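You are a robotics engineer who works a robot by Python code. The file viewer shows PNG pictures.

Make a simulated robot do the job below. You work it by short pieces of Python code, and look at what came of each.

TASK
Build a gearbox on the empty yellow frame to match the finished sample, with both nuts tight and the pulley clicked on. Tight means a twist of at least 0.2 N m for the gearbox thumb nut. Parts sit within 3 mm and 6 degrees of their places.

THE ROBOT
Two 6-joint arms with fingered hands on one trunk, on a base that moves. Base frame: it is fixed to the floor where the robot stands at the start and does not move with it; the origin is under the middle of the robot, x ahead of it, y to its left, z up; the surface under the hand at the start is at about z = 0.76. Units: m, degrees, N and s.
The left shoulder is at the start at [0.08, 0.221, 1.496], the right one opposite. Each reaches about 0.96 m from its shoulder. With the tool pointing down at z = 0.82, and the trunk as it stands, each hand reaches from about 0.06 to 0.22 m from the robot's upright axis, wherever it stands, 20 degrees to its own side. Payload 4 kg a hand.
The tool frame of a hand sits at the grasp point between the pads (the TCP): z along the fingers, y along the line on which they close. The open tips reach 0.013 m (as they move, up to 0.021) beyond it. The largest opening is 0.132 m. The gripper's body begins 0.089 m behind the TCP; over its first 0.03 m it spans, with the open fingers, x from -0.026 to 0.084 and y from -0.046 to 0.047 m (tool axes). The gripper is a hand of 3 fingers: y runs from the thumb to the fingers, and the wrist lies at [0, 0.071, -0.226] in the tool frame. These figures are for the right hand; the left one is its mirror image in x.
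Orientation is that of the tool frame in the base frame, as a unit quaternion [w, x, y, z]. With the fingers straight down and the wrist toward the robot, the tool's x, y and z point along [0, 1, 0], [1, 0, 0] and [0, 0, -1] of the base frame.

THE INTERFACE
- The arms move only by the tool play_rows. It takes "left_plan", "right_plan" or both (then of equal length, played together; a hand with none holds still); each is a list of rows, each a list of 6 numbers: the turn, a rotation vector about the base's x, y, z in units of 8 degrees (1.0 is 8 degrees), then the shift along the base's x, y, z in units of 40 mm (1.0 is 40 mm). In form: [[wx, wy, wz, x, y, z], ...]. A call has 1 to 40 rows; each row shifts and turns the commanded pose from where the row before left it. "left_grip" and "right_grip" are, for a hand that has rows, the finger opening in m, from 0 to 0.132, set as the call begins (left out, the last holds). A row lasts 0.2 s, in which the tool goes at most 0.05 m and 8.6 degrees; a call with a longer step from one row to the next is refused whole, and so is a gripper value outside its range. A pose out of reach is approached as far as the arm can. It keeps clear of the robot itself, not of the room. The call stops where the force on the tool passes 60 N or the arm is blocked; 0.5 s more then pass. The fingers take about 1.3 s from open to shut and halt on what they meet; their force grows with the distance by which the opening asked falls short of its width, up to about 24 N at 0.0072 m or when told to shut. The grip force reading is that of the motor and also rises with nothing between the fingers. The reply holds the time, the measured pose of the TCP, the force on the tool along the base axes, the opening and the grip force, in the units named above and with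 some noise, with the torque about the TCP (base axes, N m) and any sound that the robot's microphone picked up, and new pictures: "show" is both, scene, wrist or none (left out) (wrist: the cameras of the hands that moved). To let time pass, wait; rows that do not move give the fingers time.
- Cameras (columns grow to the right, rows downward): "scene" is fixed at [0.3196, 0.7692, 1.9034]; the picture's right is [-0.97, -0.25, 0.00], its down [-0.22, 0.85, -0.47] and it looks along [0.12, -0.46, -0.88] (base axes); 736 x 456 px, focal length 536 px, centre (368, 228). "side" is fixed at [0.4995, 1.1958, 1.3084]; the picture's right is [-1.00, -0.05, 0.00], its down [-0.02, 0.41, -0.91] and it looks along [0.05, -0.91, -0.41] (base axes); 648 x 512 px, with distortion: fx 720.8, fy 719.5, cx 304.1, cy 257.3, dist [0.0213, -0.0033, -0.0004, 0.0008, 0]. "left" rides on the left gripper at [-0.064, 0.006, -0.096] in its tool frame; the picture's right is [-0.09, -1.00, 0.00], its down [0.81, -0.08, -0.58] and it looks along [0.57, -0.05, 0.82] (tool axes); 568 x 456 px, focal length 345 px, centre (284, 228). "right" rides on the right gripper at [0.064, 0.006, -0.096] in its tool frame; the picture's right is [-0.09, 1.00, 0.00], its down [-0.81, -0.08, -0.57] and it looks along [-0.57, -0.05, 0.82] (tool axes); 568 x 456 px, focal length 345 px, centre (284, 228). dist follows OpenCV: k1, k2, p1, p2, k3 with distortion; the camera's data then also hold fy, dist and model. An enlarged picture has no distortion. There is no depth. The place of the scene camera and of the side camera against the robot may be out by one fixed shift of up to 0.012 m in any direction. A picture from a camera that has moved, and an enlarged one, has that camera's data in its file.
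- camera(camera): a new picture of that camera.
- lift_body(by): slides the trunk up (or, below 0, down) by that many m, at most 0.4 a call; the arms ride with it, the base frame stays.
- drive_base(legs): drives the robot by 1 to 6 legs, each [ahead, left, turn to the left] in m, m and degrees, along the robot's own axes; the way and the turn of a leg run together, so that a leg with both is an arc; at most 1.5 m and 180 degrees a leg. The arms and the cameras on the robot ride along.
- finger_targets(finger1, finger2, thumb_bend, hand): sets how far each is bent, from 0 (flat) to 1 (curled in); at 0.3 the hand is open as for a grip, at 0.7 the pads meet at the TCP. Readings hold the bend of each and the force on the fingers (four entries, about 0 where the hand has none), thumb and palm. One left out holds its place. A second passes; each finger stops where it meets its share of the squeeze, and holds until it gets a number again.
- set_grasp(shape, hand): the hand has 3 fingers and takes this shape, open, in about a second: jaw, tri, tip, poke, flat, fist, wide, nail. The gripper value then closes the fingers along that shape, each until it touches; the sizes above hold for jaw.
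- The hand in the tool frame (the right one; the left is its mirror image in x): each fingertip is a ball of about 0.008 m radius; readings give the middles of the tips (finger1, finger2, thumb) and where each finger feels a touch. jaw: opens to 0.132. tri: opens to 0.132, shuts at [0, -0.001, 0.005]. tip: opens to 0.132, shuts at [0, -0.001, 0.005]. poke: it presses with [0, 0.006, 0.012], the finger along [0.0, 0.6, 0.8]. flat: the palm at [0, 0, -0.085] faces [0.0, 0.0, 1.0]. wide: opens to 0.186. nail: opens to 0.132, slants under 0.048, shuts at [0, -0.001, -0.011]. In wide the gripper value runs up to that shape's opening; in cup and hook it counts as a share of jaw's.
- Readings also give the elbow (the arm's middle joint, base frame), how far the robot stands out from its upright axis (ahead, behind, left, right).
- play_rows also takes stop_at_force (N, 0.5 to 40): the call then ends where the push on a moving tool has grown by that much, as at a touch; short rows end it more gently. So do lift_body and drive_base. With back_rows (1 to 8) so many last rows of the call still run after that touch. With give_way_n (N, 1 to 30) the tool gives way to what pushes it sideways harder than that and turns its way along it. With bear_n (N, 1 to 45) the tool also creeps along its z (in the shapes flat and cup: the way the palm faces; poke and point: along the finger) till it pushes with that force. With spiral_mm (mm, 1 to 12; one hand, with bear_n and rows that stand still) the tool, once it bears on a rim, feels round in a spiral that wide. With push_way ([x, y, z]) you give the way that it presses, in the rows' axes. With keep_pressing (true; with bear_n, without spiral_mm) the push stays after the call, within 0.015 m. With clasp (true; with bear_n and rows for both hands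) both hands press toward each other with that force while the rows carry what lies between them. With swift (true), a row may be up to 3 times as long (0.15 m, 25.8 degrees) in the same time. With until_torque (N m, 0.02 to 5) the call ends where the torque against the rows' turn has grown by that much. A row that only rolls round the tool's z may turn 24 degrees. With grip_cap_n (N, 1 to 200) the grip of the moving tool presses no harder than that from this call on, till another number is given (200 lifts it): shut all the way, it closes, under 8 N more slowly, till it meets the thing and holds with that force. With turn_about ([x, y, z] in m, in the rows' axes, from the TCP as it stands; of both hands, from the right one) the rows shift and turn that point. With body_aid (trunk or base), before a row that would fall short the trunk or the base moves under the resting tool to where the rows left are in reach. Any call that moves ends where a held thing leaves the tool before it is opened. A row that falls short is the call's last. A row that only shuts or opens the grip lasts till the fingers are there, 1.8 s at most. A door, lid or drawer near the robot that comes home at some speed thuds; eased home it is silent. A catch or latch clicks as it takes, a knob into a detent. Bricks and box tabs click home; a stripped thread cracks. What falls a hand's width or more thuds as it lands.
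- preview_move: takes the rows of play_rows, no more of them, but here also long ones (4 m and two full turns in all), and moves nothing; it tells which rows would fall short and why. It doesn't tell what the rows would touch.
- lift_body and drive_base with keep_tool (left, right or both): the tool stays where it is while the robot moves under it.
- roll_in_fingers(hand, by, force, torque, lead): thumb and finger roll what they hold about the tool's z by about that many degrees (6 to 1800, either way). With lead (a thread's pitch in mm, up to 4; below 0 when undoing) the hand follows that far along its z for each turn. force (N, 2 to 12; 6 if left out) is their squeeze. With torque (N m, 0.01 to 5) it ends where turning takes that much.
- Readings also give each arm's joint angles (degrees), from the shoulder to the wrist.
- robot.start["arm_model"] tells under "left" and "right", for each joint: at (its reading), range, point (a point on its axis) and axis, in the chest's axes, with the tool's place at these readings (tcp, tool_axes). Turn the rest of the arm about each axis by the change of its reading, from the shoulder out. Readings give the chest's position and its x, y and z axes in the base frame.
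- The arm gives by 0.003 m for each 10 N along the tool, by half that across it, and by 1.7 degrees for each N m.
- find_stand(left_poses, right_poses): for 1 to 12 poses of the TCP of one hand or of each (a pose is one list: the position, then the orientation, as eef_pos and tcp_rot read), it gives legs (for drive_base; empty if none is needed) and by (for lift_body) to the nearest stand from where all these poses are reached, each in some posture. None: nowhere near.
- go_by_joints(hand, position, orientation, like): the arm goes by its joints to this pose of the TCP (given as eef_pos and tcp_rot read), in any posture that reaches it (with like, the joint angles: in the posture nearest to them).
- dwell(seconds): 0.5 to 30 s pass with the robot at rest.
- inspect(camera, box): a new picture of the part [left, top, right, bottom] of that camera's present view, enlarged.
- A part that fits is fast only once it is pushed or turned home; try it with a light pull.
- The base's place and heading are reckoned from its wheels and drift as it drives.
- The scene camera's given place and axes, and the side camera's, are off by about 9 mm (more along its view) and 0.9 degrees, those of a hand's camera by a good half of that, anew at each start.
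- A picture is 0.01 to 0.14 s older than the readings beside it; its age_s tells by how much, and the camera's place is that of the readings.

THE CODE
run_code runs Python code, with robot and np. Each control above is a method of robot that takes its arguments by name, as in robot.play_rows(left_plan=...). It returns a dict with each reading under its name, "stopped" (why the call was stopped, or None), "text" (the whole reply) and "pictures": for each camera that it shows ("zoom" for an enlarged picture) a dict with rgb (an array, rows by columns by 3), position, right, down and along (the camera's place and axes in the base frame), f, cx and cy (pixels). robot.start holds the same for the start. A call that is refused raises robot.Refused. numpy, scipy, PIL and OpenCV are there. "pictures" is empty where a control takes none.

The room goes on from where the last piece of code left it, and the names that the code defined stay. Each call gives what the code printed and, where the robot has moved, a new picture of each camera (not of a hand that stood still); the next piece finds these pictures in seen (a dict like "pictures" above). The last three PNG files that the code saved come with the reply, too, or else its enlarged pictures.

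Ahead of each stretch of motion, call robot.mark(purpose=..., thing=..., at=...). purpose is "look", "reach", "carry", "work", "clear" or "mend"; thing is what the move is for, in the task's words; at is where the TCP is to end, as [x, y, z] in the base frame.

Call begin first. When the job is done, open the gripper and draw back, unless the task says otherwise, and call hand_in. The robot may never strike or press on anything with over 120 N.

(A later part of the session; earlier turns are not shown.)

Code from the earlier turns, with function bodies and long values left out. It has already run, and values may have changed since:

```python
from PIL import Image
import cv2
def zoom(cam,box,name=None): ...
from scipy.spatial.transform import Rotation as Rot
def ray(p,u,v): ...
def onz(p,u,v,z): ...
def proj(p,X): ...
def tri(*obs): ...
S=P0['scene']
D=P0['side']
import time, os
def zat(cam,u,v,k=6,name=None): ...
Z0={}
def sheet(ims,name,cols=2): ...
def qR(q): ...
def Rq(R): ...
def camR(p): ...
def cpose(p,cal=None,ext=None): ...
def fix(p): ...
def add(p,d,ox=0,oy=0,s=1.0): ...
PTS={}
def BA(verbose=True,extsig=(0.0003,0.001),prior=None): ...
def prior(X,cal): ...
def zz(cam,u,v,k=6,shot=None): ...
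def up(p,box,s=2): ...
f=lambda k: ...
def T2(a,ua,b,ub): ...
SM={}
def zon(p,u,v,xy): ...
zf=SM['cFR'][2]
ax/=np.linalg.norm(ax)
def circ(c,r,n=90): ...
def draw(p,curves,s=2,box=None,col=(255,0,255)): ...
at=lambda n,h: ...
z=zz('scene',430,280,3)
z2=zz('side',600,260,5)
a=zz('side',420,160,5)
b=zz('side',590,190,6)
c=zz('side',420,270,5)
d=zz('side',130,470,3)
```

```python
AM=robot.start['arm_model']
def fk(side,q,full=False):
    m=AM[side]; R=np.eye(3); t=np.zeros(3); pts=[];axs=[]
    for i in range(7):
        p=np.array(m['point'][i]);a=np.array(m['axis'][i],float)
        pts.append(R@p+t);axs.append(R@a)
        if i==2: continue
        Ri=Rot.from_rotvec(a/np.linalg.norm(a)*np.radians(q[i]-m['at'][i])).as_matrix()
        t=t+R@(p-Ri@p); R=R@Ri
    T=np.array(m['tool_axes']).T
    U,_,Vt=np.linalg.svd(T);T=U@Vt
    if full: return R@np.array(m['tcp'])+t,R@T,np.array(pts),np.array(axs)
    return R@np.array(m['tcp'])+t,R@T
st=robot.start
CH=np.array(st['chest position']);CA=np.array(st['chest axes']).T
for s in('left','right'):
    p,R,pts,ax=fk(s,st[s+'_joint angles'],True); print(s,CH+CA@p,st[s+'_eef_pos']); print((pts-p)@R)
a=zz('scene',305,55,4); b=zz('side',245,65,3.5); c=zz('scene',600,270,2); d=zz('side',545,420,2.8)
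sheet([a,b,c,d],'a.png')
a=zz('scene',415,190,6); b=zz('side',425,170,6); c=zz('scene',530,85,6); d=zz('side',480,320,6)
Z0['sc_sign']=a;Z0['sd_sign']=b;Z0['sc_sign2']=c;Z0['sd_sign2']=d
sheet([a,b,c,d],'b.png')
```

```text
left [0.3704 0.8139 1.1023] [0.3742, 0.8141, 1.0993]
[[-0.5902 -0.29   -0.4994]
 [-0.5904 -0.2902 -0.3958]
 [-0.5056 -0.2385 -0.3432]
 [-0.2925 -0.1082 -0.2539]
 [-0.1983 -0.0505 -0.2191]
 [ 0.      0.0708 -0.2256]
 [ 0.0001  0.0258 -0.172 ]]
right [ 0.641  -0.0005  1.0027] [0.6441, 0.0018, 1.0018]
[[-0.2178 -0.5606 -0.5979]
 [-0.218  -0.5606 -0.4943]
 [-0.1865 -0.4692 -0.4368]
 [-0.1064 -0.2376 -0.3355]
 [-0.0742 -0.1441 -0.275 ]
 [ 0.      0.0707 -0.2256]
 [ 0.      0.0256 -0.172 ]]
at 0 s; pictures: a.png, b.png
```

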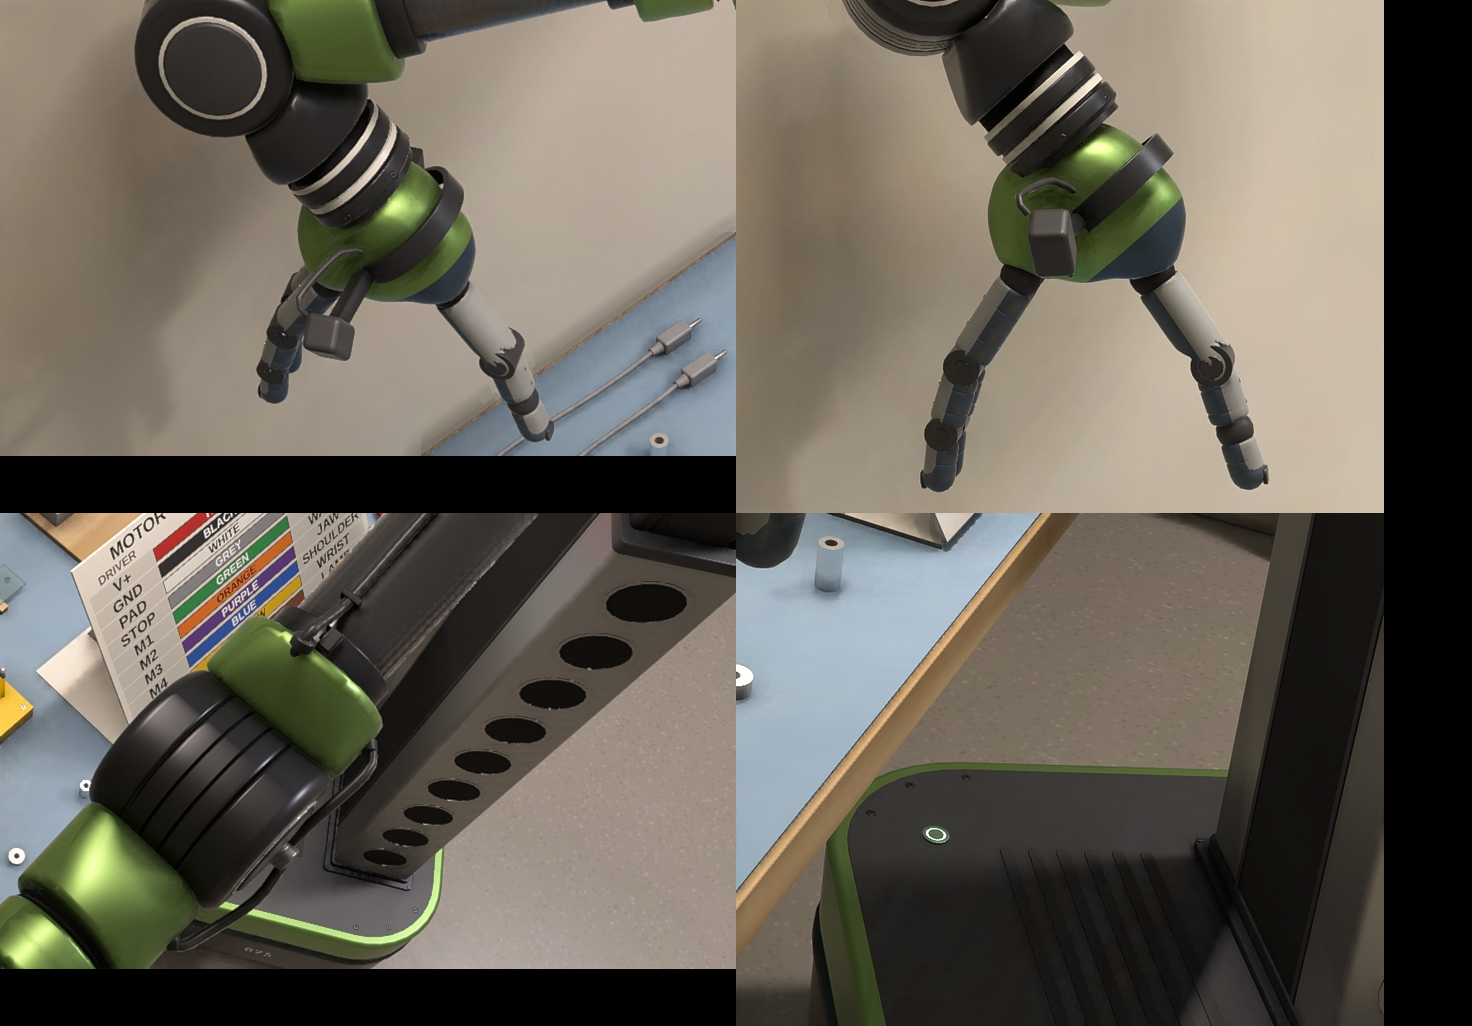

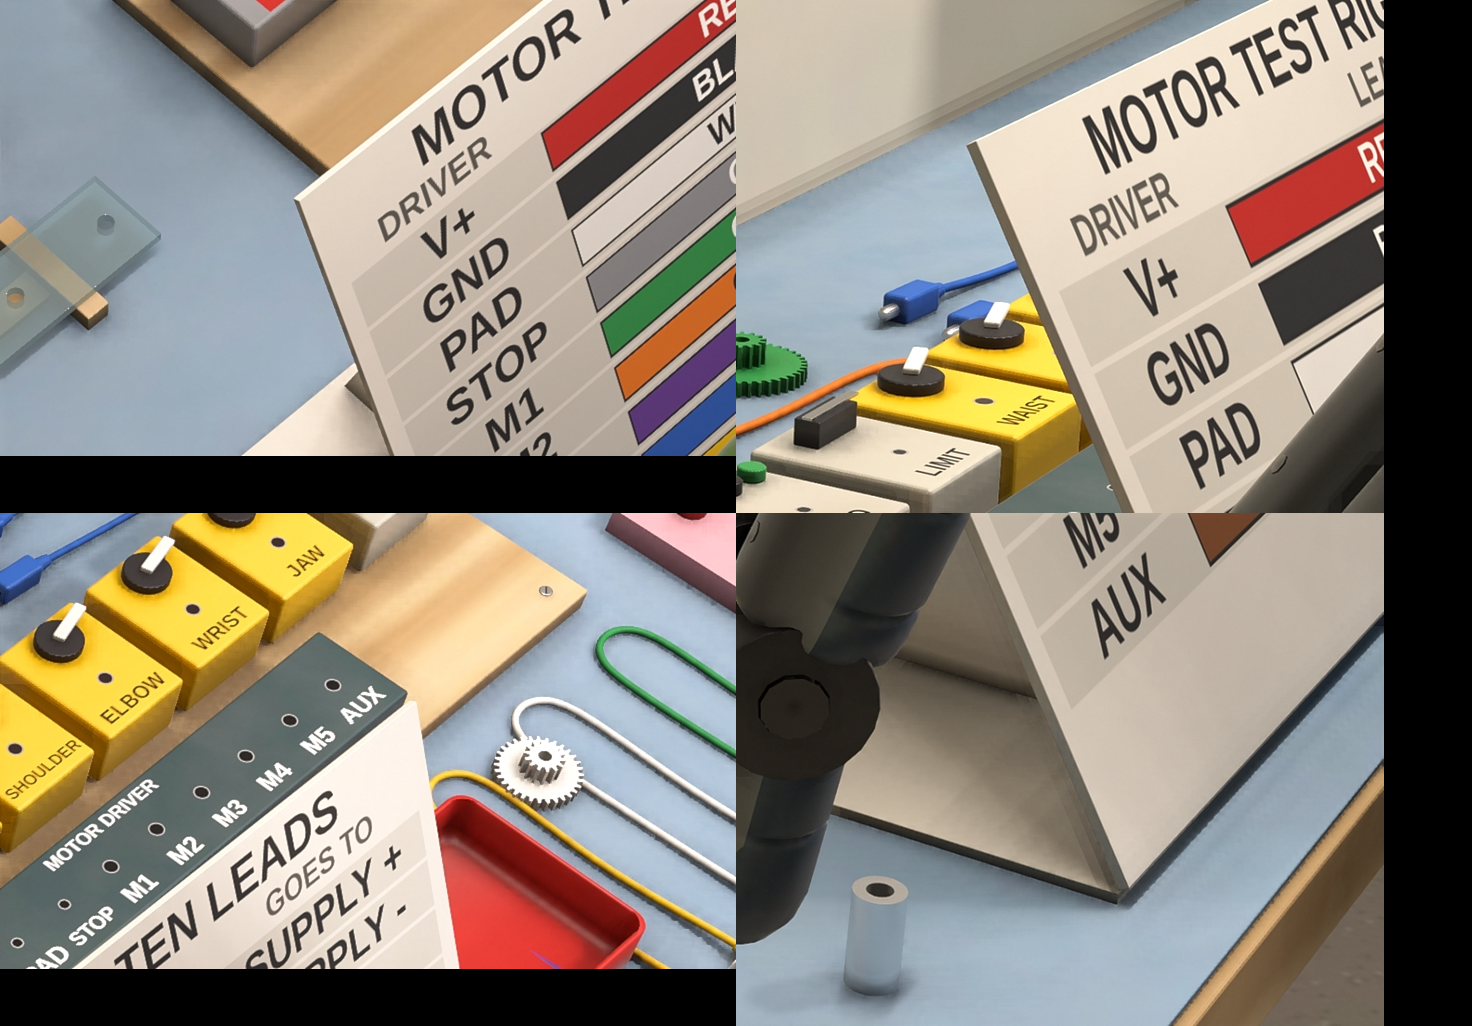

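```python
ZT=0.759
sTL,e=tri((f('sc_sign'),299,202),(f('sd_sign'),973-736,146)); print('sign TL',sTL,e)
sTR=onz(f('sc_sign2'),415,703-513,sTL[2]);print('TR',sTR)
sBL=onz(f('sd_sign2'),1124-736,893-513,ZT+.002);print('BL',sBL)
S['cam']='scene';D['cam']='side';S['shot']='scene0';D['shot']='side0'
Sf=fix(S);Df=fix(D)
e1=onz(Df,389,505,ZT);e2=onz(Df,622,211,ZT);print('front edge',e1,e2)
w1=onz(Sf,130,247,ZT);w2=onz(Sf,476,2,ZT);print('back edge',w1,w2)
l2=onz(Sf,290,436,ZT);print('left end',w1,l2)
a=(PTS['studL']-PTS['studR']);print('frame ang',np.degrees(np.arctan2(a[1],a[0])),'edge',np.degrees(np.arctan2(*(e1-e2)[[1,0]])),np.degrees(np.arctan2(*(w1-w2)[[1,0]])))
ang=np.arctan2(*(w1-w2)[[1,0]]); U=np.array([np.cos(ang),np.sin(ang),0]);W=np.array([U[1],-U[0],0])
uw=lambda X:np.array([X@U,X@W,X[2]])
PTS0={k:v.copy() for k,v in PTS.items()}
white=onz(f('sc_white'),371.5,213,0.7735); orange=onz(f('sd_or'),964-736,404,0.7735)
print('white',white,'orange',orange, onz(f('sc_samp'),175,384,0.765))
for n,X in list(dict(sTL=sTL,sTR=sTR,sBL=sBL,signc=PTS['signc'],e1=e1,e2=e2,w1=w1,w2=w2,l2=l2,white=white,orange=orange,sl1=SM['sl1'],SnutL=SM['nutL'],SnutR=SM['nutR'],ScFR=SM['cFR']).items())+[(k,PTS[k]) for k in 'studL hm h1 h4 studR s1 s4 spS spD spT spM nutA nutB motor red blue green sl2'.split()]: print(n,uw(X).round(3))
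for nm,px in dict(colFL=(536,332),colBL=(573,338),baseBL=(585,360),).items(): print(nm,[onz(Sf,*px,z) for z in(0.25,0.3,0.35)])
for nm,px in dict(colFR=(586,420),baseFR=(452,425),).items(): print(nm,[onz(Df,*px,z) for z in(0.25,0.3,0.35)])
print('carriage corner',[onz(Sf,675,171,z) for z in(1.2,1.3,1.35)])
```

```text
sign TL [0.3984 0.1894 1.0213] [0.0002, 0.0002]
TR [ 0.1719 -0.1632  1.0213]
BL [0.274  0.2693 0.761 ]
front edge [0.4422 0.6082 0.759 ] [-0.1062 -0.287   0.759 ]
back edge [1.0136 0.3543 0.759 ] [ 0.3521 -0.7187  0.759 ]
left end [1.0136 0.3543 0.759 ] [0.5092 0.6608 0.759 ]
frame ang 58.345827340923705 edge 58.504581163984234 58.34254934656044
white [ 0.0662 -0.4066  0.7735] orange [0.9026 0.3553 0.7735] [0.8987 0.3573 0.765 ]
sTL [0.37  0.24  1.021]
sTR [-0.049  0.232  1.021]
sBL [0.373 0.092 0.761]
signc [0.37  0.278 0.76 ]
e1 [0.75  0.057 0.759]
e2 [-0.3    0.06   0.759]
w1 [0.834 0.677 0.759]
w2 [-0.427  0.677  0.759]
l2 [0.83  0.087 0.759]
white [-0.311  0.27   0.774]
orange [0.776 0.582 0.774]
sl1 [0.645 0.632 0.808]
SnutL [0.787 0.478 0.923]
SnutR [0.569 0.478 0.923]
ScFR [0.553 0.443 0.853]
studL [0.647 0.274 0.849]
hm [0.611 0.274 0.783]
h1 [0.582 0.274 0.783]
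h4 [0.481 0.274 0.783]
studR [0.429 0.274 0.849]
s1 [0.773 0.179 0.835]
s4 [0.648 0.179 0.835]
spS [0.77  0.341 0.769]
spD [0.548 0.127 0.766]
spT [0.44  0.128 0.783]
spM [0.12  0.563 0.775]
nutA [0.169 0.553 0.773]
nutB [0.67  0.107 0.773]
motor [0.367 0.596 0.798]
red [0.328 0.478 0.771]
blue [0.257 0.556 0.773]
green [-0.131  0.575  0.773]
sl2 [0.541 0.342 0.807]
colFL [array([-0.0675,  0.1191,  0.25  ]), array([-0.0557,  0.1387,  0.3   ]), array([-0.0438,  0.1583,  0.35  ])]
colBL [array([-0.1833,  0.1091,  0.25  ]), array([-0.1679,  0.129 ,  0.3   ]), array([-0.1525,  0.1489,  0.35  ])]
baseBL [array([-0.2246,  0.1707,  0.25  ]), array([-0.208 ,  0.1887,  0.3   ]), array([-0.1913,  0.2068,  0.35  ])]
colFR [array([-0.095 , -0.2377,  0.25  ]), array([-0.0667, -0.1699,  0.3   ]), array([-0.0384, -0.1021,  0.35  ])]
baseFR [array([ 0.2229, -0.2032,  0.25  ]), array([ 0.2362, -0.137 ,  0.3   ]), array([ 0.2494, -0.0709,  0.35  ])]
carriage corner [array([-0.0291,  0.169 ,  1.2   ]), array([0.0212, 0.2541, 1.3   ]), array([0.0463, 0.2966, 1.35  ])]
at 0 s; pictures: none, as the robot has not moved
```

```python
ZZ=np.array([0,0,1.0])
def Xuw(u,w,z): return u*U+w*W+z*ZZ
def toolR(yaw,tx=0):
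    # yaw 0: tool y (wrist side) points to the bench front (-W); positive = anticlockwise from above
    y=Rot.from_euler('z',yaw,degrees=True).apply(-W); z=-ZZ; x=np.cross(y,z); R=np.stack([x,y,z],1)
    return R@Rot.from_euler('y',tx,degrees=True).as_matrix()
def rv(a,t):
    K=np.array([[0,-a[2],a[1]],[a[2],0,-a[0]],[-a[1],a[0],0]]); return np.eye(3)+np.sin(t)*K+(1-np.cos(t))*K@K
_M={s:(np.array(AM[s]['point']),np.array([np.array(a)/(np.linalg.norm(a) or 1) for a in AM[s]['axis']]),np.array(AM[s]['at']),np.array(AM[s]['tcp']),fk(s,AM[s]['at'])[1],np.array(AM[s]['range'])) for s in('left','right')}
JI=[0,1,3,4,5,6]
def fk2(s,q):
    P,A,at_,tcp,T,_=_M[s]; R=np.eye(3);t=np.zeros(3);pts=np.zeros((7,3));axs=np.zeros((7,3))
    for i in range(7):
        pts[i]=R@P[i]+t;axs[i]=R@A[i]
        if i==2: continue
        Ri=rv(A[i],np.radians(q[i]-at_[i])); t=t+R@(P[i]-Ri@P[i]);R=R@Ri
    return R@tcp+t,R@T,pts,axs
def logR(R):
    v=np.array([R[2,1]-R[1,2],R[0,2]-R[2,0],R[1,0]-R[0,1]])/2; s=np.linalg.norm(v); c=(np.trace(R)-1)/2
    return v if s<1e-9 else v/s*np.arctan2(s,c)
def ik(s,p,R,q0,it=40):
    q=np.array(q0,float); rg=_M[s][5]
    for _ in range(it):
        pp,RR,pts,axs=fk2(s,q); e=np.concatenate([p-pp,0.25*logR(R@RR.T)])
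        if np.linalg.norm(e)<2e-4: return q,True
        J=np.concatenate([np.cross(axs[JI],pp-pts[JI]),0.25*axs[JI]],1).T
        dq=np.degrees(np.linalg.solve(J.T@J+1e-4*np.eye(6),J.T@e)); dq*=min(1,25/np.abs(dq).max())
        q[JI]+=dq; q=np.clip(q,rg[:,0],rg[:,1])
    return q,False
def spheres(s,q,ch,ca):
    p,R,pts,axs=fk2(s,q); sg=-1 if s=='left' else 1; out=[]
    sh,el,wr=pts[1],pts[3],pts[5]
    for t in(.3,.55,.8): out.append((sh+(el-sh)*t,.055))
    out+=[(el+axs[3]*.025,.078),(el-axs[3]*.025,.078)]
    for t,r in((.22,.062),(.35,.055),(.47,.04),(.58,.04),(.69,.04),(.8,.052)): out.append((el+(wr-el)*t,r))
    out+=[(wr+axs[5]*.015,.052),(wr-axs[5]*.015,.052)]
    for v,r in(([0,.035,-.183],.04),([0,.015,-.158],.038),([0,0,-.118],.048),([sg*.07,.006,-.104],.022),([0,.03,-.06],.025),([0,-.03,-.06],.015)): out.append((p+R@np.array(v),r))
    return np.array([ch+ca@c for c,_ in out]),np.array([r for _,r in out]),np.array([c for c,_ in out])
def dbox(X,lo,hi): return np.linalg.norm(np.maximum(np.maximum(lo-X,X-hi),0),axis=1)
def dsign(Y):
    a=np.array([.092,.76]);b=np.array([.24,1.021]);v=Y[:,1:]-a;t=np.clip(v@(b-a)/((b-a)@(b-a)),0,1)
    d=np.linalg.norm(v-t[:,None]*(b-a),axis=1); du=np.maximum(np.maximum(-.05-Y[:,0],Y[:,0]-.373),0)
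    return np.minimum(np.hypot(d,du),dbox(Y,np.array([-.02,.18,.76]),np.array([.35,.28,.92])))
def clear(s,q,ch,ca):
    C,r,Cc=spheres(s,q,ch,ca); Y=np.stack([C@U,C@W,C[:,2]],1)
    return dict(sign=(dsign(Y)-r).min(),sample=(np.minimum(dbox(Y,np.array([.55,.46,.7]),np.array([.805,.496,.93])),dbox(Y,np.array([.545,.435,.7]),np.array([.815,.52,.855])))-r).min(),wall=(.69-Y[:,1]-r).min(),col=(dbox(Cc,np.array([-.2,-.14,-1.3]),np.array([-.055,.14,.2]))-r).min())
def stand(u0,w0,hd,dz):
    h=np.radians(hd)+np.arctan2(W[1],W[0]); return Xuw(u0,w0,1.496+dz),rv(ZZ,h)
def solve(s,X,R,ch,ca,q0=None):
    p=ca.T@(X-ch);Rl=ca.T@R
    if q0 is None:
        sh=_M[s][0][1]; wr=p+Rl@np.array([0,.071,-.226]); az=np.degrees(np.arctan2(wr[1]-sh[1],wr[0]-sh[0]))
        q0=[np.clip(az if s=='left' else -az,-100,100),20,0,60,0,-50,0]
        best=None
        for j7 in(0,120,-120):
            q0[6]=j7; q,ok=ik(s,p,Rl,q0,25)
            if ok: return q,ok
        return q,False
    return ik(s,p,Rl,q0)
ch,ca=stand(.36,-.08,0,-.05)
for s in('left','right'):
    for yaw in range(-180,180,30):
        q,ok=solve(s,Xuw(.53,.274,.81),toolR(yaw),ch,ca); print(s,yaw,ok,q.round(0),{k:round(v,3) for k,v in clear(s,q,ch,ca).items()})
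```

```text
left -180 False [  -8.   -4.    0.   96.    7. -115.   10.] {'sign': np.float64(0.09), 'sample': np.float64(0.061), 'wall': np.float64(0.29), 'col': np.float64(0.069)}
left -150 False [  -2.   -6.    0.   97.   24. -115.   40.] {'sign': np.float64(0.113), 'sample': np.float64(0.085), 'wall': np.float64(0.302), 'col': np.float64(0.06)}
left -120 True [   2.  -10.    0.  100.   36. -110.   64.] {'sign': np.float64(0.126), 'sample': np.float64(0.1), 'wall': np.float64(0.328), 'col': np.float64(0.038)}
left -90 True [  5. -15.   0. 105.  40. -93.  86.] {'sign': np.float64(0.126), 'sample': np.float64(0.087), 'wall': np.float64(0.324), 'col': np.float64(0.007)}
left -60 True [  3. -21.   0. 109.  37. -72. 110.] {'sign': np.float64(0.126), 'sample': np.float64(0.097), 'wall': np.float64(0.336), 'col': np.float64(-0.019)}
left -30 True [ -3. -25.   0. 112.  21. -52. 146.] {'sign': np.float64(0.126), 'sample': np.float64(0.122), 'wall': np.float64(0.364), 'col': np.float64(-0.017)}
left 0 True [ -13.  -26.    0.  112.  -11.  -48. -162.] {'sign': np.float64(0.097), 'sample': np.float64(0.118), 'wall': np.float64(0.368), 'col': np.float64(0.005)}
left 30 True [ -21.  -23.    0.  110.  -33.  -64. -120.] {'sign': np.float64(0.062), 'sample': np.float64(0.121), 'wall': np.float64(0.368), 'col': np.float64(0.018)}
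left 60 True [-24. -17.   0. 107. -40. -86. -94.] {'sign': np.float64(0.034), 'sample': np.float64(0.129), 'wall': np.float64(0.368), 'col': np.float64(0.023)}
left 90 True [ -23.  -12.    0.  102.  -37. -105.  -72.] {'sign': np.float64(0.029), 'sample': np.float64(0.129), 'wall': np.float64(0.359), 'col': np.float64(0.032)}
left 120 False [ -19.   -7.    0.   98.  -29. -115.  -49.] {'sign': np.float64(0.054), 'sample': np.float64(0.116), 'wall': np.float64(0.324), 'col': np.float64(0.049)}
left 150 False [ -14.   -5.    0.   96.  -13. -115.  -21.] {'sign': np.float64(0.089), 'sample': np.float64(0.077), 'wall': np.float64(0.299), 'col': np.float64(0.064)}
right -180 True [ -48.   25.    0.   56.   30. -108.   51.] {'sign': np.float64(0.026), 'sample': np.float64(0.096), 'wall': np.float64(0.284), 'col': np.float64(0.119)}
right -150 False [ -52.   30.    0.   49.   15. -115.   24.] {'sign': np.float64(0.039), 'sample': np.float64(0.101), 'wall': np.float64(0.292), 'col': np.float64(0.119)}
right -120 False [ -55.   31.    0.   47.   -3. -115.   -5.] {'sign': np.float64(0.054), 'sample': np.float64(0.117), 'wall': np.float64(0.316), 'col': np.float64(0.116)}
right -90 True [ -59.   28.    0.   51.  -21. -114.  -34.] {'sign': np.float64(0.063), 'sample': np.float64(0.129), 'wall': np.float64(0.352), 'col': np.float64(0.111)}
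right -60 True [ -62.   23.    0.   60.  -34. -104.  -60.] {'sign': np.float64(0.071), 'sample': np.float64(0.129), 'wall': np.float64(0.368), 'col': np.float64(0.105)}
right -30 True [-63.  16.   0.  70. -40. -89. -85.] {'sign': np.float64(0.079), 'sample': np.float64(0.124), 'wall': np.float64(0.368), 'col': np.float64(0.095)}
right 0 True [ -62.   10.    0.   78.  -37.  -71. -111.] {'sign': np.float64(0.068), 'sample': np.float64(0.118), 'wall': np.float64(0.368), 'col': np.float64(0.08)}
right 30 True [ -59.    6.    0.   83.  -22.  -55. -144.] {'sign': np.float64(0.039), 'sample': np.float64(0.121), 'wall': np.float64(0.364), 'col': np.float64(0.072)}
right 60 True [-54.   5.   0.  85.   5. -50. 172.] {'sign': np.float64(0.01), 'sample': np.float64(0.109), 'wall': np.float64(0.336), 'col': np.float64(0.075)}
right 90 True [-49.   7.   0.  82.  29. -60. 131.] {'sign': np.float64(-0.009), 'sample': np.float64(0.088), 'wall': np.float64(0.324), 'col': np.float64(0.09)}
right 120 True [-47.  12.   0.  75.  39. -77. 101.] {'sign': np.float64(-0.004), 'sample': np.float64(0.092), 'wall': np.float64(0.32), 'col': np.float64(0.11)}
right 150 True [-47.  19.   0.  66.  39. -95.  76.] {'sign': np.float64(0.007), 'sample': np.float64(0.112), 'wall': np.float64(0.295), 'col': np.float64(0.115)}
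at 0 s; pictures: none, as the robot has not moved
```

```python
LA,LB=0.3753,0.3445
def fast(s,X,yaw,ch,ca):
    sg=1 if s=='left' else -1
    y=rv(ZZ,np.radians(yaw))@(-W); wr=X+.0707*y+.2256*ZZ; sh=ch+ca@np.array([.075,.221*sg,0]); d=wr-sh; r=np.hypot(d[0],d[1]); L=np.linalg.norm(d)
    if L>0.708 or r<0.12: return -1
    h=np.array([d[0],d[1],0])/r; az=np.degrees(np.arctan2(h@ca[:,1],h@ca[:,0]))
    if abs(az)>100: return -1
    sl=np.arctan2(-d[2],r)+np.arccos((LA*LA+L*L-LB*LB)/(2*LA*L)); el=sh+LA*(h*np.cos(sl)-ZZ*np.sin(sl)); fa=(wr-el)/LB
    a7=-.64*y-.768*ZZ
    if np.degrees(np.arccos(fa@a7))>104: return -1
    rel=np.degrees(np.arctan2(np.cross(-h,y)[2],-h@y))*sg   # >0: wrist on the inner side
    x=np.cross(y,-ZZ)*(-sg)
    C=np.array([sh+(el-sh)*.6,el,el+fa*.08,el+fa*.13,el+fa*.2,el+fa*.27,wr,X+.035*y+.183*ZZ,X+.118*ZZ,X+.07*x+.104*ZZ]); rr=np.array([.055,.085,.062,.055,.04,.052,.058,.04,.048,.022])
    Y=np.stack([C@U,C@W,C[:,2]],1)
    c=min((dsign(Y)-rr).min(),(dbox(Y,np.array([.55,.46,.7]),np.array([.805,.496,.93]))-rr).min(),(.69-Y[:,1]-rr).min(),(dbox((C-ch)@ca,np.array([-.2,-.14,-1.3]),np.array([-.055,.14,.2]))-rr).min()+.02)
    return c,rel
LP={'s1':(.773,.179,.825,90),'s4':(.648,.179,.825,90),'spS':(.77,.341,.767,180),'spD':(.548,.127,.765,180),'spT':(.44,.128,.775,180),'nutB':(.67,.107,.77,180),'sl2':(.541,.342,.8,180),'orange':(.776,.582,.77,180),'sl1':(.645,.632,.8,180),
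 'h1':(.582,.274,.79,25),'h2':(.551,.274,.81,25),'h3':(.517,.274,.80,25),'h4':(.481,.274,.81,25),'studR':(.429,.274,.82,60),'studL':(.647,.274,.82,180),'cover':(.49,.39,.775,1),'coverP':(.538,.274,.835,1)}
RP={'motor':(.367,.596,.785,180),'red':(.328,.478,.767,180),'blue':(.257,.556,.77,180),'nutA':(.169,.553,.77,180),'spM':(.12,.563,.77,180),'green':(-.131,.575,.77,180),'white':(-.311,.27,.77,180),
 'hm':(.611,.274,.795,25),'h1':(.582,.274,.80,25),'h2':(.551,.274,.795,25),'h3':(.517,.274,.815,25),'h4':(.481,.274,.825,25),'studL':(.647,.274,.845,180)}
def score(u0,w0,hd,dzs,sideL,det=False):
    out={}
    for s,PP,sd in(('left',LP,sideL),('right',RP,1)):
        for n,(u,w,z,yr) in PP.items():
            best=(-1,None,None)
            for dz in dzs:
                ch,ca=stand(u0,w0,hd,dz)
                for yaw in (range(-180,180,20) if yr>=90 else ([0] if yr==1 else range(-yr,yr+1,yr if yr<30 else 20))):
                    r=fast(s,Xuw(u,w,z),yaw,ch,ca)
                    if r!=-1 and r[1]*sd>14 and r[0]>best[0]: best=(round(r[0],3),yaw,dz)
                if best[0]>.035: break
            out[s[0]+':'+n]=best
    return out
t0=time.time();res=[]
for hd in(-15,0,15,30):
  for u0 in(.15,.25,.35,.45):
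    for w0 in(-.15,-.075,0,.06):
      if w0-.055*np.cos(np.radians(hd))+.15*abs(np.sin(np.radians(hd)))>.03: continue
      for sd in(1,-1):
        o=score(u0,w0,hd,(-.05,-.15),sd); bad=[k for k,v in o.items() if v[0]<.025]; res.append((len(bad),hd,u0,w0,sd,bad))
res.sort(key=lambda r:r[0]); print(time.time()-t0)
for r in res[:25]: print(r)
```

```text
15.890337467193604
(3, 30, 0.15, -0.075, -1, ['l:orange', 'l:sl1', 'r:green'])
(4, 0, 0.45, -0.075, 1, ['l:s1', 'l:orange', 'l:sl1', 'r:green'])
(5, 15, 0.35, -0.075, 1, ['l:orange', 'l:sl1', 'l:studR', 'l:cover', 'l:coverP'])
(5, 15, 0.45, -0.075, 1, ['l:orange', 'l:sl1', 'r:red', 'r:green', 'r:white'])
(5, 30, 0.15, -0.15, -1, ['l:orange', 'l:sl1', 'l:cover', 'r:motor', 'r:red'])
(5, 30, 0.25, -0.15, -1, ['l:orange', 'l:sl1', 'l:cover', 'l:coverP', 'r:motor'])
(5, 30, 0.35, -0.15, -1, ['l:orange', 'l:sl1', 'l:cover', 'l:coverP', 'r:green'])
(6, 15, 0.25, -0.075, -1, ['l:spD', 'l:orange', 'l:sl1', 'l:cover', 'l:coverP', 'r:motor'])
(6, 15, 0.45, -0.15, 1, ['l:orange', 'l:sl1', 'l:studR', 'r:motor', 'r:green', 'r:white'])
(6, 30, 0.25, -0.15, 1, ['l:orange', 'l:sl1', 'l:studR', 'l:cover', 'l:coverP', 'r:motor'])
(6, 30, 0.35, -0.15, 1, ['l:orange', 'l:sl1', 'l:studR', 'l:cover', 'l:coverP', 'r:green'])
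(6, 30, 0.45, -0.15, 1, ['l:orange', 'l:sl1', 'l:studR', 'r:red', 'r:green', 'r:white'])
(7, -15, 0.45, 0, 1, ['l:s1', 'l:s4', 'l:spD', 'l:nutB', 'l:orange', 'l:sl1', 'r:green'])
(7, 0, 0.45, 0, 1, ['l:s1', 'l:nutB', 'l:orange', 'l:sl1', 'r:red', 'r:green', 'r:white'])
(7, 15, 0.15, -0.075, -1, ['l:spT', 'l:orange', 'l:sl1', 'r:motor', 'r:red', 'r:hm', 'r:studL'])
(7, 15, 0.25, -0.15, -1, ['l:orange', 'l:sl1', 'l:cover', 'l:coverP', 'r:motor', 'r:red', 'r:green'])
(7, 15, 0.25, -0.075, 1, ['l:orange', 'l:sl1', 'l:h1', 'l:studR', 'l:cover', 'l:coverP', 'r:motor'])
(7, 15, 0.35, -0.15, 1, ['l:orange', 'l:sl1', 'l:studR', 'l:cover', 'l:coverP', 'r:motor', 'r:green'])
(7, 15, 0.35, -0.15, -1, ['l:orange', 'l:sl1', 'l:h4', 'l:cover', 'l:coverP', 'r:motor', 'r:green'])
(7, 15, 0.35, -0.075, -1, ['l:s4', 'l:nutB', 'l:orange', 'l:sl1', 'l:h4', 'l:cover', 'l:coverP'])
(7, 30, 0.25, -0.075, -1, ['l:orange', 'l:sl1', 'l:cover', 'l:coverP', 'r:red', 'r:spM', 'r:white'])
(7, 30, 0.45, -0.075, 1, ['l:orange', 'l:sl1', 'r:motor', 'r:red', 'r:blue', 'r:green', 'r:white'])
(8, 0, 0.35, -0.075, 1, ['l:s4', 'l:nutB', 'l:orange', 'l:sl1', 'l:studR', 'l:coverP', 'r:motor', 'r:green'])
(8, 0, 0.35, 0, 1, ['l:s1', 'l:s4', 'l:spD', 'l:nutB', 'l:orange', 'l:sl1', 'l:studL', 'r:red'])
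(8, 0, 0.45, -0.15, 1, ['l:orange', 'l:sl1', 'r:motor', 'r:red', 'r:blue', 'r:nutA', 'r:spM', 'r:green'])
at 0 s; pictures: none, as the robot has not moved
```

```python
res=[]
for hd in(-10,0,10):
  for u0 in(.4,.44,.48):
    for w0 in(-.12,-.09,-.06,-.03):
        o=score(u0,w0,hd,(-.03,-.1,-.17,-.25),1); bad=[(k,v[0]) for k,v in o.items() if v[0]<.03]; res.append((len(bad),hd,u0,w0,bad))
res.sort(key=lambda r:r[0])
for r in res[:10]: print(str(r).replace('np.float64',''))
print(str(score(.44,-.09,0,(0.0,-.05,-.1,-.15,-.2,-.25),1)).replace('np.float64',''))
print(str(score(.40,.06,0,(0.05,0.0,-.05,-.1,-.15,-.2,-.25),1)).replace('np.float64',''))
print(str(score(0,0,31.66,(0.0,-.05,-.1,-.15,-.2,-.25),1)).replace('np.float64',''))
```

```text
(5, 10, 0.4, -0.09, [('l:spT', (0.027)), ('l:orange', (0.015)), ('l:sl1', (0.01)), ('l:studR', (0.029)), ('r:green', (0.024))])
(5, 10, 0.4, -0.06, [('l:spT', (0.027)), ('l:orange', (0.015)), ('l:sl1', (0.01)), ('l:studR', (0.029)), ('r:green', (0.014))])
(6, 0, 0.44, -0.06, [('l:s1', (-0.011)), ('l:spT', (0.027)), ('l:orange', (0.015)), ('l:sl1', (0.01)), ('l:studR', (0.029)), ('r:green', (-0.013))])
(6, 0, 0.44, -0.03, [('l:s1', (-0.03)), ('l:spT', (0.027)), ('l:orange', (0.015)), ('l:sl1', (0.01)), ('l:studR', (0.029)), ('r:green', (0.012))])
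(6, 10, 0.4, -0.12, [('l:spT', (0.027)), ('l:orange', (0.015)), ('l:sl1', (0.01)), ('l:studR', (0.013)), ('r:motor', (0.029)), ('r:green', (-0.008))])
(6, 10, 0.4, -0.03, [('l:s1', (0.007)), ('l:spT', (0.027)), ('l:orange', (0.015)), ('l:sl1', (0.01)), ('l:studR', (0.029)), ('r:red', (0.019))])
(6, 10, 0.44, -0.12, [('l:spT', (0.027)), ('l:orange', (0.015)), ('l:sl1', (0.01)), ('l:studR', (0.029)), ('r:motor', (0.01)), ('r:green', (-0.067))])
(6, 10, 0.44, -0.09, [('l:spT', (0.027)), ('l:orange', (0.015)), ('l:sl1', (0.01)), ('l:studR', (0.029)), ('r:green', (-0.02)), ('r:white', (0.022))])
(6, 10, 0.48, -0.12, [('l:spT', (0.027)), ('l:orange', (0.015)), ('l:sl1', (0.01)), ('l:studR', (0.029)), ('r:motor', (0.025)), ('r:green', (-0.074))])
(6, 10, 0.48, -0.09, [('l:spT', (0.027)), ('l:orange', (0.015)), ('l:sl1', (0.01)), ('l:studR', (0.029)), ('r:green', (-0.014)), ('r:white', (0.026))])
{'l:s1': ((0.016), 140, 0.0), 'l:s4': ((0.083), 40, 0.0), 'l:spS': ((0.071), 40, 0.0), 'l:spD': ((0.127), 0, 0.0), 'l:spT': ((0.027), 0, -0.25), 'l:nutB': ((0.095), 80, 0.0), 'l:sl2': ((0.07), 100, 0.0), 'l:orange': ((0.015), 40, -0.1), 'l:sl1': ((0.01), 20, -0.1), 'l:h1': ((0.065), 25, 0.0), 'l:h2': ((0.072), 25, 0.0), 'l:h3': ((0.074), 0, 0.0), 'l:h4': ((0.057), 0, 0.0), 'l:studR': ((0.029), -20, 0.0), 'l:studL': ((0.073), 100, 0.0), 'l:cover': ((0.044), 0, 0.0), 'l:coverP': ((0.07), 0, 0.0), 'r:motor': ((0.027), -40, -0.1), 'r:red': ((0.037), -60, 0.0), 'r:blue': ((0.05), -60, -0.05), 'r:nutA': ((0.034), -60, -0.05), 'r:spM': ((0.051), -60, -0.05), 'r:green': ((-0.053), -60, -0.2), 'r:white': ((0.053), -80, -0.05), 'r:hm': ((0.121), -25, 0.0), 'r:h1': ((0.11), -25, 0.0), 'r:h2': ((0.103), -25, 0.0), 'r:h3': ((0.075), -25, 0.0), 'r:h4': ((0.044), -25, 0.0), 'r:studL': ((0.141), -60, 0.0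)}
{'l:s1': ((0.007), -160, 0.05), 'l:s4': ((-0.06), -160, 0.05), 'l:spS': ((0.046), 120, 0.05), 'l:spD': ((0.055), 80, 0.05), 'l:spT': ((0.027), 80, 0.05), 'l:nutB': (-1, None, None), 'l:sl2': ((0.07), 120, 0.05), 'l:orange': ((0.015), 40, 0.05), 'l:sl1': ((0.01), 20, 0.05), 'l:h1': (-1, None, None), 'l:h2': ((0.094), 25, 0.05), 'l:h3': ((0.09), 0, 0.05), 'l:h4': ((0.083), -25, 0.05), 'l:studR': ((0.033), -40, -0.25), 'l:studL': ((0.071), 80, 0.05), 'l:cover': ((0.044), 0, 0.05), 'l:coverP': (-1, None, None), 'r:motor': ((0.046), -20, 0.05), 'r:red': ((0.104), -120, 0.05), 'r:blue': ((0.086), -80, 0.05), 'r:nutA': ((0.088), -80, 0.05), 'r:spM': ((0.079), -80, 0.05), 'r:green': ((0.067), -80, 0.0), 'r:white': ((0.041), -140, 0.0), 'r:hm': ((0.095), -25, 0.05), 'r:h1': ((0.085), -25, 0.05), 'r:h2': ((0.068), -25, 0.05), 'r:h3': ((0.064), -25, 0.05), 'r:h4': ((0.044), -25, 0.05), 'r:studL': ((0.101), -40, 0.05)}
{'l:s1': ((0.18), 80, 0.0), 'l:s4': ((0.169), -140, 0.0), 'l:spS': ((0.071), 80, -0.15), 'l:spD': ((0.121), -120, 0.0), 'l:spT': ((0.019), 100, 0.0), 'l:nutB': ((0.165), -180, 0.0), 'l:sl2': ((0.057), 140, 0.0), 'l:orange': (-1, None, None), 'l:sl1': (-1, None, None), 'l:h1': (-1, None, None), 'l:h2': (-1, None, None), 'l:h3': (-1, None, None), 'l:h4': (-1, None, None), 'l:studR': ((-0.033), 60, 0.0), 'l:studL': ((0.102), 140, 0.0), 'l:cover': (-1, None, None), 'l:coverP': (-1, None, None), 'r:motor': ((0.046), 0, -0.15), 'r:red': ((0.078), 40, 0.0), 'r:blue': ((0.085), 20, 0.0), 'r:nutA': ((0.077), -40, 0.0), 'r:spM': ((0.077), -60, 0.0), 'r:green': ((0.053), -20, 0.0), 'r:white': ((0.054), 160, 0.0), 'r:hm': (-1, None, None), 'r:h1': (-1, None, None), 'r:h2': ((-0.022), 25, -0.25), 'r:h3': ((0.013), 25, -0.15), 'r:h4': ((0.015), 0, -0.15), 'r:studL': (-1, None, None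)}
at 0 s; pictures: none, as the robot has not moved
```

```python
print('wall w', [uw(onz(Sf,*px,0.0)).round(3) for px in((197,352),(205,346))], uw(onz(Sf,183,352,0.09)))
ST=dict(robot.start)      # last readings
LOG=[]
def upd(r,quiet=False,hand=None):
    global ST
    ST={**ST,**{k:v for k,v in r.items() if k!='pictures'}}; LOG.append({k:v for k,v in r.items() if k!='pictures'})
    if not quiet:
        for s in ([hand] if hand else ('left','right')):
            p,R=pose(s); 
            print(f"t={ST['clock']} {s[0]} uwz",(uw(p)*1e3).round(1),'yaw %.1f'%yawof(R),'tilt',np.degrees([-R[:,2]@U,-R[:,2]@W]).round(2),'F',uw(np.array(ST[s+'_force'])).round(1),'T',uw(np.array(ST[s+'_ft_torque'])).round(2),'op',ST[s+'_opening'],'g',ST[s+'_grip_force'],'ff',ST[s+'_finger forces'],'stop:',r.get('stopped'))
        extra=[l for l in r['text'].split('\n') if l.split(':')[0] not in robot.start and l.strip()]
        if extra: print('   ',' | '.join(extra))
    return r
def pose(s): return np.array(ST[s+'_eef_pos']),qR(ST[s+'_tcp_rot'])
def yawof(R): y=R[:,1]; return np.degrees(np.arctan2(-y@U,-y@W))
def chest(): return np.array(ST['chest position']),np.array(ST['chest axes']).T
from scipy.interpolate import PchipInterpolator
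def path(p0,R0,wps,v=0.035,w=7.0,vend=0.25,blend=0.04):
    # wps: list of (pos,R); corners are rounded; returns poses, one for each row
    P=[p0]+[np.array(a,float) for a,_ in wps]; Rs=[R0]+[b for _,b in wps]
    dense=[]
    for i in range(len(P)-1):
        d=Rot.from_matrix(Rs[i+1]@Rs[i].T).as_rotvec(); n=max(np.linalg.norm(P[i+1]-P[i])/v,np.degrees(np.linalg.norm(d))/w,1e-3)
        m=max(2,int(np.ceil(n*20)))
        for t in np.arange(m)/m: dense.append(np.concatenate([P[i]+t*(P[i+1]-P[i]),(Rot.from_rotvec(t*d)*Rot.from_matrix(Rs[i])).as_quat()]))
    dense.append(np.concatenate([P[-1],Rot.from_matrix(Rs[-1]).as_quat()])); A=np.array(dense)
    for i in range(1,len(A)):
        if A[i,3:]@A[i-1,3:]<0: A[i,3:]*=-1
    k=int(blend/v*20)
    if len(wps)>1 and k>0:
        B=A.copy()
        for i in range(len(A)):
            h=min(k,i,len(A)-1-i); B[i]=A[i-h:i+h+1].mean(0)
        A=B
    Q=Rot.from_quat(A[:,3:]); ds=np.maximum(np.linalg.norm(np.diff(A[:,:3],axis=0),axis=1)/v,np.degrees((Q[1:]*Q[:-1].inv()).magnitude())/w)
    s=np.concatenate([[0],np.cumsum(ds+1e-9)]); sm=(s[1:]+s[:-1])/2
    sp=np.minimum(1,np.minimum(np.sqrt(.09+.6*sm),np.sqrt(vend**2+.4*(s[-1]-sm)))); T=np.concatenate([[0],np.cumsum((ds+1e-9)/sp)])
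    n=max(1,int(np.ceil(T[-1]))); tt=np.linspace(0,T[-1],n+1)[1:]
    B=np.stack([np.interp(tt,T,A[:,j]) for j in range(7)],1)
    return [(b[:3],Rot.from_quat(b[3:]).as_matrix()) for b in B]
def torows(p0,R0,ps):
    rows=[]
    for p,R in ps:
        rows.append([float(x) for x in np.concatenate([np.degrees(Rot.from_matrix(R@R0.T).as_rotvec())/8,(p-p0)/.04])]); p0,R0=p,R
    return rows
def check(s,ps,q=None,chs=None,verbose=True):
    ch,ca=chs or chest(); q=np.array(ST[s+'_joint angles'] if q is None else q,float); worst={};bad=[];Qs=[]
    for i,(p,R) in enumerate(ps):
        q,ok=ik(s,ca.T@(p-ch),ca.T@R,q); Qs.append(q.copy())
        if not ok: bad.append(i)
        for k,v in clear(s,q,ch,ca).items():
            if k not in worst or v<worst[k][0]: worst[k]=(round(float(v),3),i)
    Qs=np.array(Qs)
    if verbose: print(s,len(ps),'rows; unreachable',bad,'clear',worst,'\n   q end',q.round(0),'J4min %.0f J6 %.0f..%.0f |J7|max %.0f'%(Qs[:,3].min(),Qs[:,5].min(),Qs[:,5].max(),np.abs(Qs[:,6]).max()))
    return q,bad,worst
p,R=pose('right'); print(uw(p),yawof(R))
ch,ca=chest()
mot=PTS['motor']
ps=path(p,R,[(Xuw(.345,.555,.985),toolR(-115,0)),(Xuw(.355,.575,.96),toolR(-60))])
check('right',ps)
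print(robot.preview_move(right_plan=torows(p,R,ps))['text'])
for dz in(-.1,-.13,-.16):
  for yaw in(-20,0,20):
    q,ok=solve('right',Xuw(.367,.596,.798),toolR(yaw),ch+dz*ZZ,ca); print(dz,yaw,ok,q.round(0),{k:round(float(v),3) for k,v in clear('right',q,ch+dz*ZZ,ca).items()})
```

```text
wall w [array([0.892, 0.677, 0.   ]), array([0.859, 0.675, 0.   ])] [0.9238 0.6722 0.09  ]
[0.3396 0.5473 1.0018] -148.3427785989127
right 15 rows; unreachable [0, 1, 2, 3, 4, 5, 6, 7, 8, 9, 10, 11, 12, 13, 14] clear {'sign': (0.207, 14), 'sample': (0.187, 13), 'wall': (0.025, 0), 'col': (0.165, 14)} 
   q end [-26.  51.   0.  29. -35. -99. -62.] J4min 18 J6 -115..-98 |J7|max 62
right hand would fall short: row 2, 3, 4, 5, 6, 7, 8, 10, 13 (row 2: joint 5 at its end (1 is at the shoulder); short by 0.005 m and 5.0 degrees; the last pose is in reach with the trunk moved by -0.05 m; with body_aid the robot looks for a place from which the rows are in reach)
right fingertips at the last pose, as now bent (base frame): [[0.663, 0.072, 0.956], [0.687, 0.071, 0.956], [0.67, -0.077, 0.957]]
-0.1 -20 False [-25.  55.   0.  10. -44. -62. -83.] {'sign': 0.138, 'sample': 0.142, 'wall': 0.055, 'col': 0.168}
-0.1 0 True [ -25.   49.    0.   20.  -42.  -53. -102.] {'sign': 0.108, 'sample': 0.148, 'wall': 0.046, 'col': 0.165}
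-0.1 20 True [ -23.   41.    0.   37.  -30.  -47. -130.] {'sign': 0.063, 'sample': 0.155, 'wall': 0.046, 'col': 0.157}
-0.13 -20 False [-25.  57.   0.  10. -44. -64. -84.] {'sign': 0.125, 'sample': 0.13, 'wall': 0.047, 'col': 0.17}
-0.13 0 True [ -25.   43.    0.   37.  -38.  -61. -111.] {'sign': 0.05, 'sample': 0.146, 'wall': 0.046, 'col': 0.159}
-0.13 20 True [ -23.   38.    0.   46.  -27.  -53. -135.] {'sign': 0.027, 'sample': 0.155, 'wall': 0.046, 'col': 0.155}
-0.16 -20 True [-25.  49.   0.  32. -41. -74. -94.] {'sign': 0.054, 'sample': 0.125, 'wall': 0.046, 'col': 0.163}
-0.16 0 True [ -25.   41.    0.   46.  -36.  -67. -115.] {'sign': 0.018, 'sample': 0.145, 'wall': 0.046, 'col': 0.157}
-0.16 20 True [ -23.   37.    0.   53.  -25.  -58. -138.] {'sign': 0.003, 'sample': 0.155, 'wall': 0.046, 'col': 0.153}
at 0 s; pictures: scene, side
```

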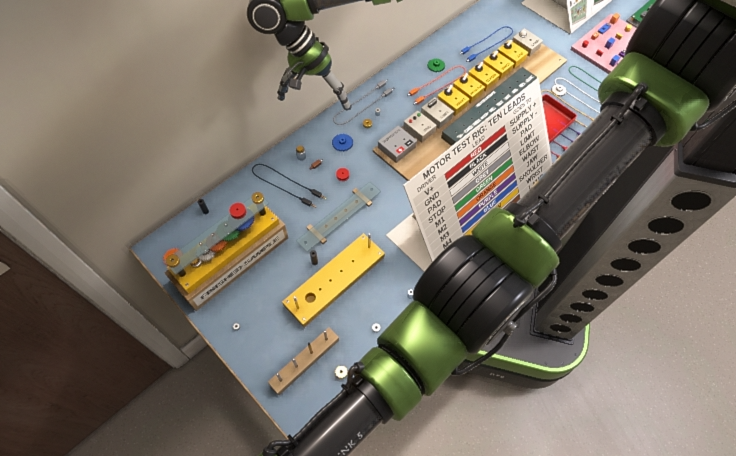

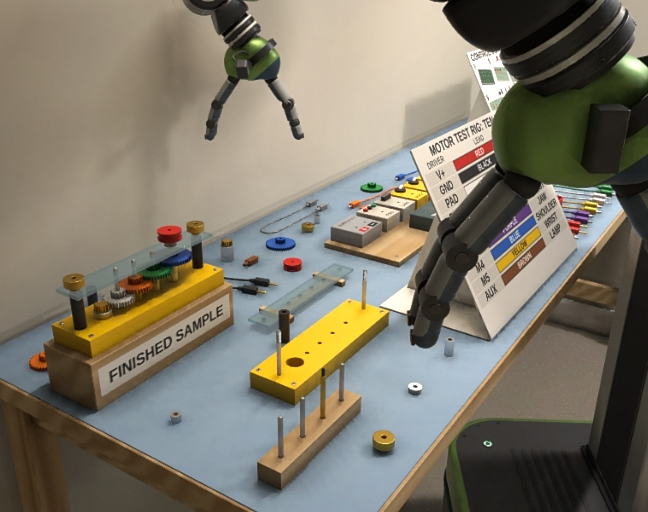

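```python
robot.mark(purpose='reach',thing='motor',at=[float(x) for x in PTS['motor']-[0,0,.006]])
upd(robot.set_grasp(shape='tri',hand='right'),hand='right'); print(ST['right_fingertips'],ST['right_bend'])
r=upd(robot.lift_body(by=-0.12)); print(r['text'])
p,R=pose('right')
for tl in(6,10,14):
    Rm=Rot.from_rotvec(np.radians(tl)*np.array([0.32,-0.947,0])).as_matrix()
    ps=path(p,R,[(Xuw(.335,.545,.88),Rm@toolR(-135)),(Xuw(.33,.545,.872),Rm@toolR(-105)),(Xuw(.33,.55,.865),toolR(-70))])
    check('right',ps)
```

```text
t=0.9 r uwz [ 339.6  547.4 1001.8] yaw -148.3 tilt [0.31 0.19] F [ 0.2  0.5 -0.9] T [ 0.03 -0.01  0.  ] op 0.1318 g 0.0 ff [0.0, 0.0, 0.0, 0.0, 0.0, 0.0] stop: None
[[0.0119, 0.0742, 0.0048], [-0.0112, 0.0741, 0.0052], [0.0002, -0.0744, 0.004]] [0.3, 0.3, 0.3]
t=3.0 l uwz [ 889.7 -109.9  979.4] yaw -148.3 tilt [0.11 0.03] F [-0.3 -0.3 -1. ] T [-0.01  0.01  0.  ] op 0.1319 g 0.1 ff [0.0, 0.1, 0.0, 0.1, 0.1, 0.0] stop: None
t=3.0 r uwz [339.3 547.7 881.2] yaw -148.3 tilt [0.31 0.19] F [-0.6  0.3 -0.2] T [-0.04 -0.02  0.03] op 0.1318 g 0.0 ff [0.0, 0.1, 0.0, 0.1, 0.0, 0.0] stop: None
clock: 3.0
left_eef_pos: [0.3734, 0.815, 0.9794]
left_tcp_rot: [0.0, 0.707, 0.707, -0.001]
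left_force: [-0.4, -0.1, -1.0]
left_ft_torque: [0.0, -0.01, 0.0]
left_opening: 0.1319
left_grip_force: 0.1
left_shape: jaw
left_bend: [0.3, 0.3, 0.3]
left_finger forces: [0.0, 0.1, 0.0, 0.1, 0.1, 0.0]
left_fingertips: [[-0.0121, 0.0742, 0.0051], [0.0116, 0.0739, 0.0046], [-0.0003, -0.0758, 0.0038]]
left_joint angles: [58.5, 62.6, 0.0, 29.0, -35.9, -110.9, -65.9]
left_elbow: [0.2626, 0.5204, 1.2364]
right_eef_pos: [0.6443, 0.0014, 0.8812]
right_tcp_rot: [-0.001, 0.707, 0.707, -0.003]
right_force: [-0.1, -0.7, -0.2]
right_ft_torque: [-0.04, -0.02, 0.03]
right_opening: 0.1318
right_grip_force: 0.0
right_shape: tri
right_bend: [0.3, 0.3, 0.3]
right_finger forces: [0.0, 0.1, 0.0, 0.1, 0.0, 0.0]
right_fingertips: [[0.0119, 0.0742, 0.0048], [-0.0112, 0.0741, 0.0052], [0.0002, -0.0744, 0.004]]
right_joint angles: [-19.1, 59.8, 0.0, 17.9, 13.5, -115.4, 20.7]
right_elbow: [0.401, -0.1063, 1.2195]
trunk travel left (down, up): [-0.628, 0.212]
robot x, y, heading: [0.0023, 0.0003, -0.1]
stands out: [0.779, 0.29, 0.867, 0.309]
chest position: [0.0048, 0.0034, 1.375]
chest axes: [[1.0, 0.0, -0.003], [0.0, 1.0, -0.0023], [0.003, 0.0023, 1.0]]
right 14 rows; unreachable [1, 2, 3, 4, 5, 6, 7, 8, 9] clear {'sign': (0.076, 13), 'sample': (0.137, 1), 'wall': (0.024, 0), 'col': (0.161, 13)} 
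   q end [ -26.   48.    0.   39.  -33. -110.  -57.] J4min 17 J6 -115..-110 |J7|max 57
right 15 rows; unreachable [0, 1, 2, 3, 4, 5, 6, 7, 8, 9, 10] clear {'sign': (0.056, 7), 'sample': (0.136, 1), 'wall': (0.025, 0), 'col': (0.159, 7)} 
   q end [ -26.   48.    0.   39.  -33. -110.  -57.] J4min 21 J6 -115..-110 |J7|max 57
right 15 rows; unreachable [0, 1, 2, 3, 4, 5, 6, 7, 8, 9, 10] clear {'sign': (0.037, 7), 'sample': (0.136, 1), 'wall': (0.026, 0), 'col': (0.155, 7)} 
   q end [ -26.   48.    0.   39.  -33. -110.  -57.] J4min 24 J6 -115..-110 |J7|max 57
at 3 s; pictures: scene, right, left, side
```

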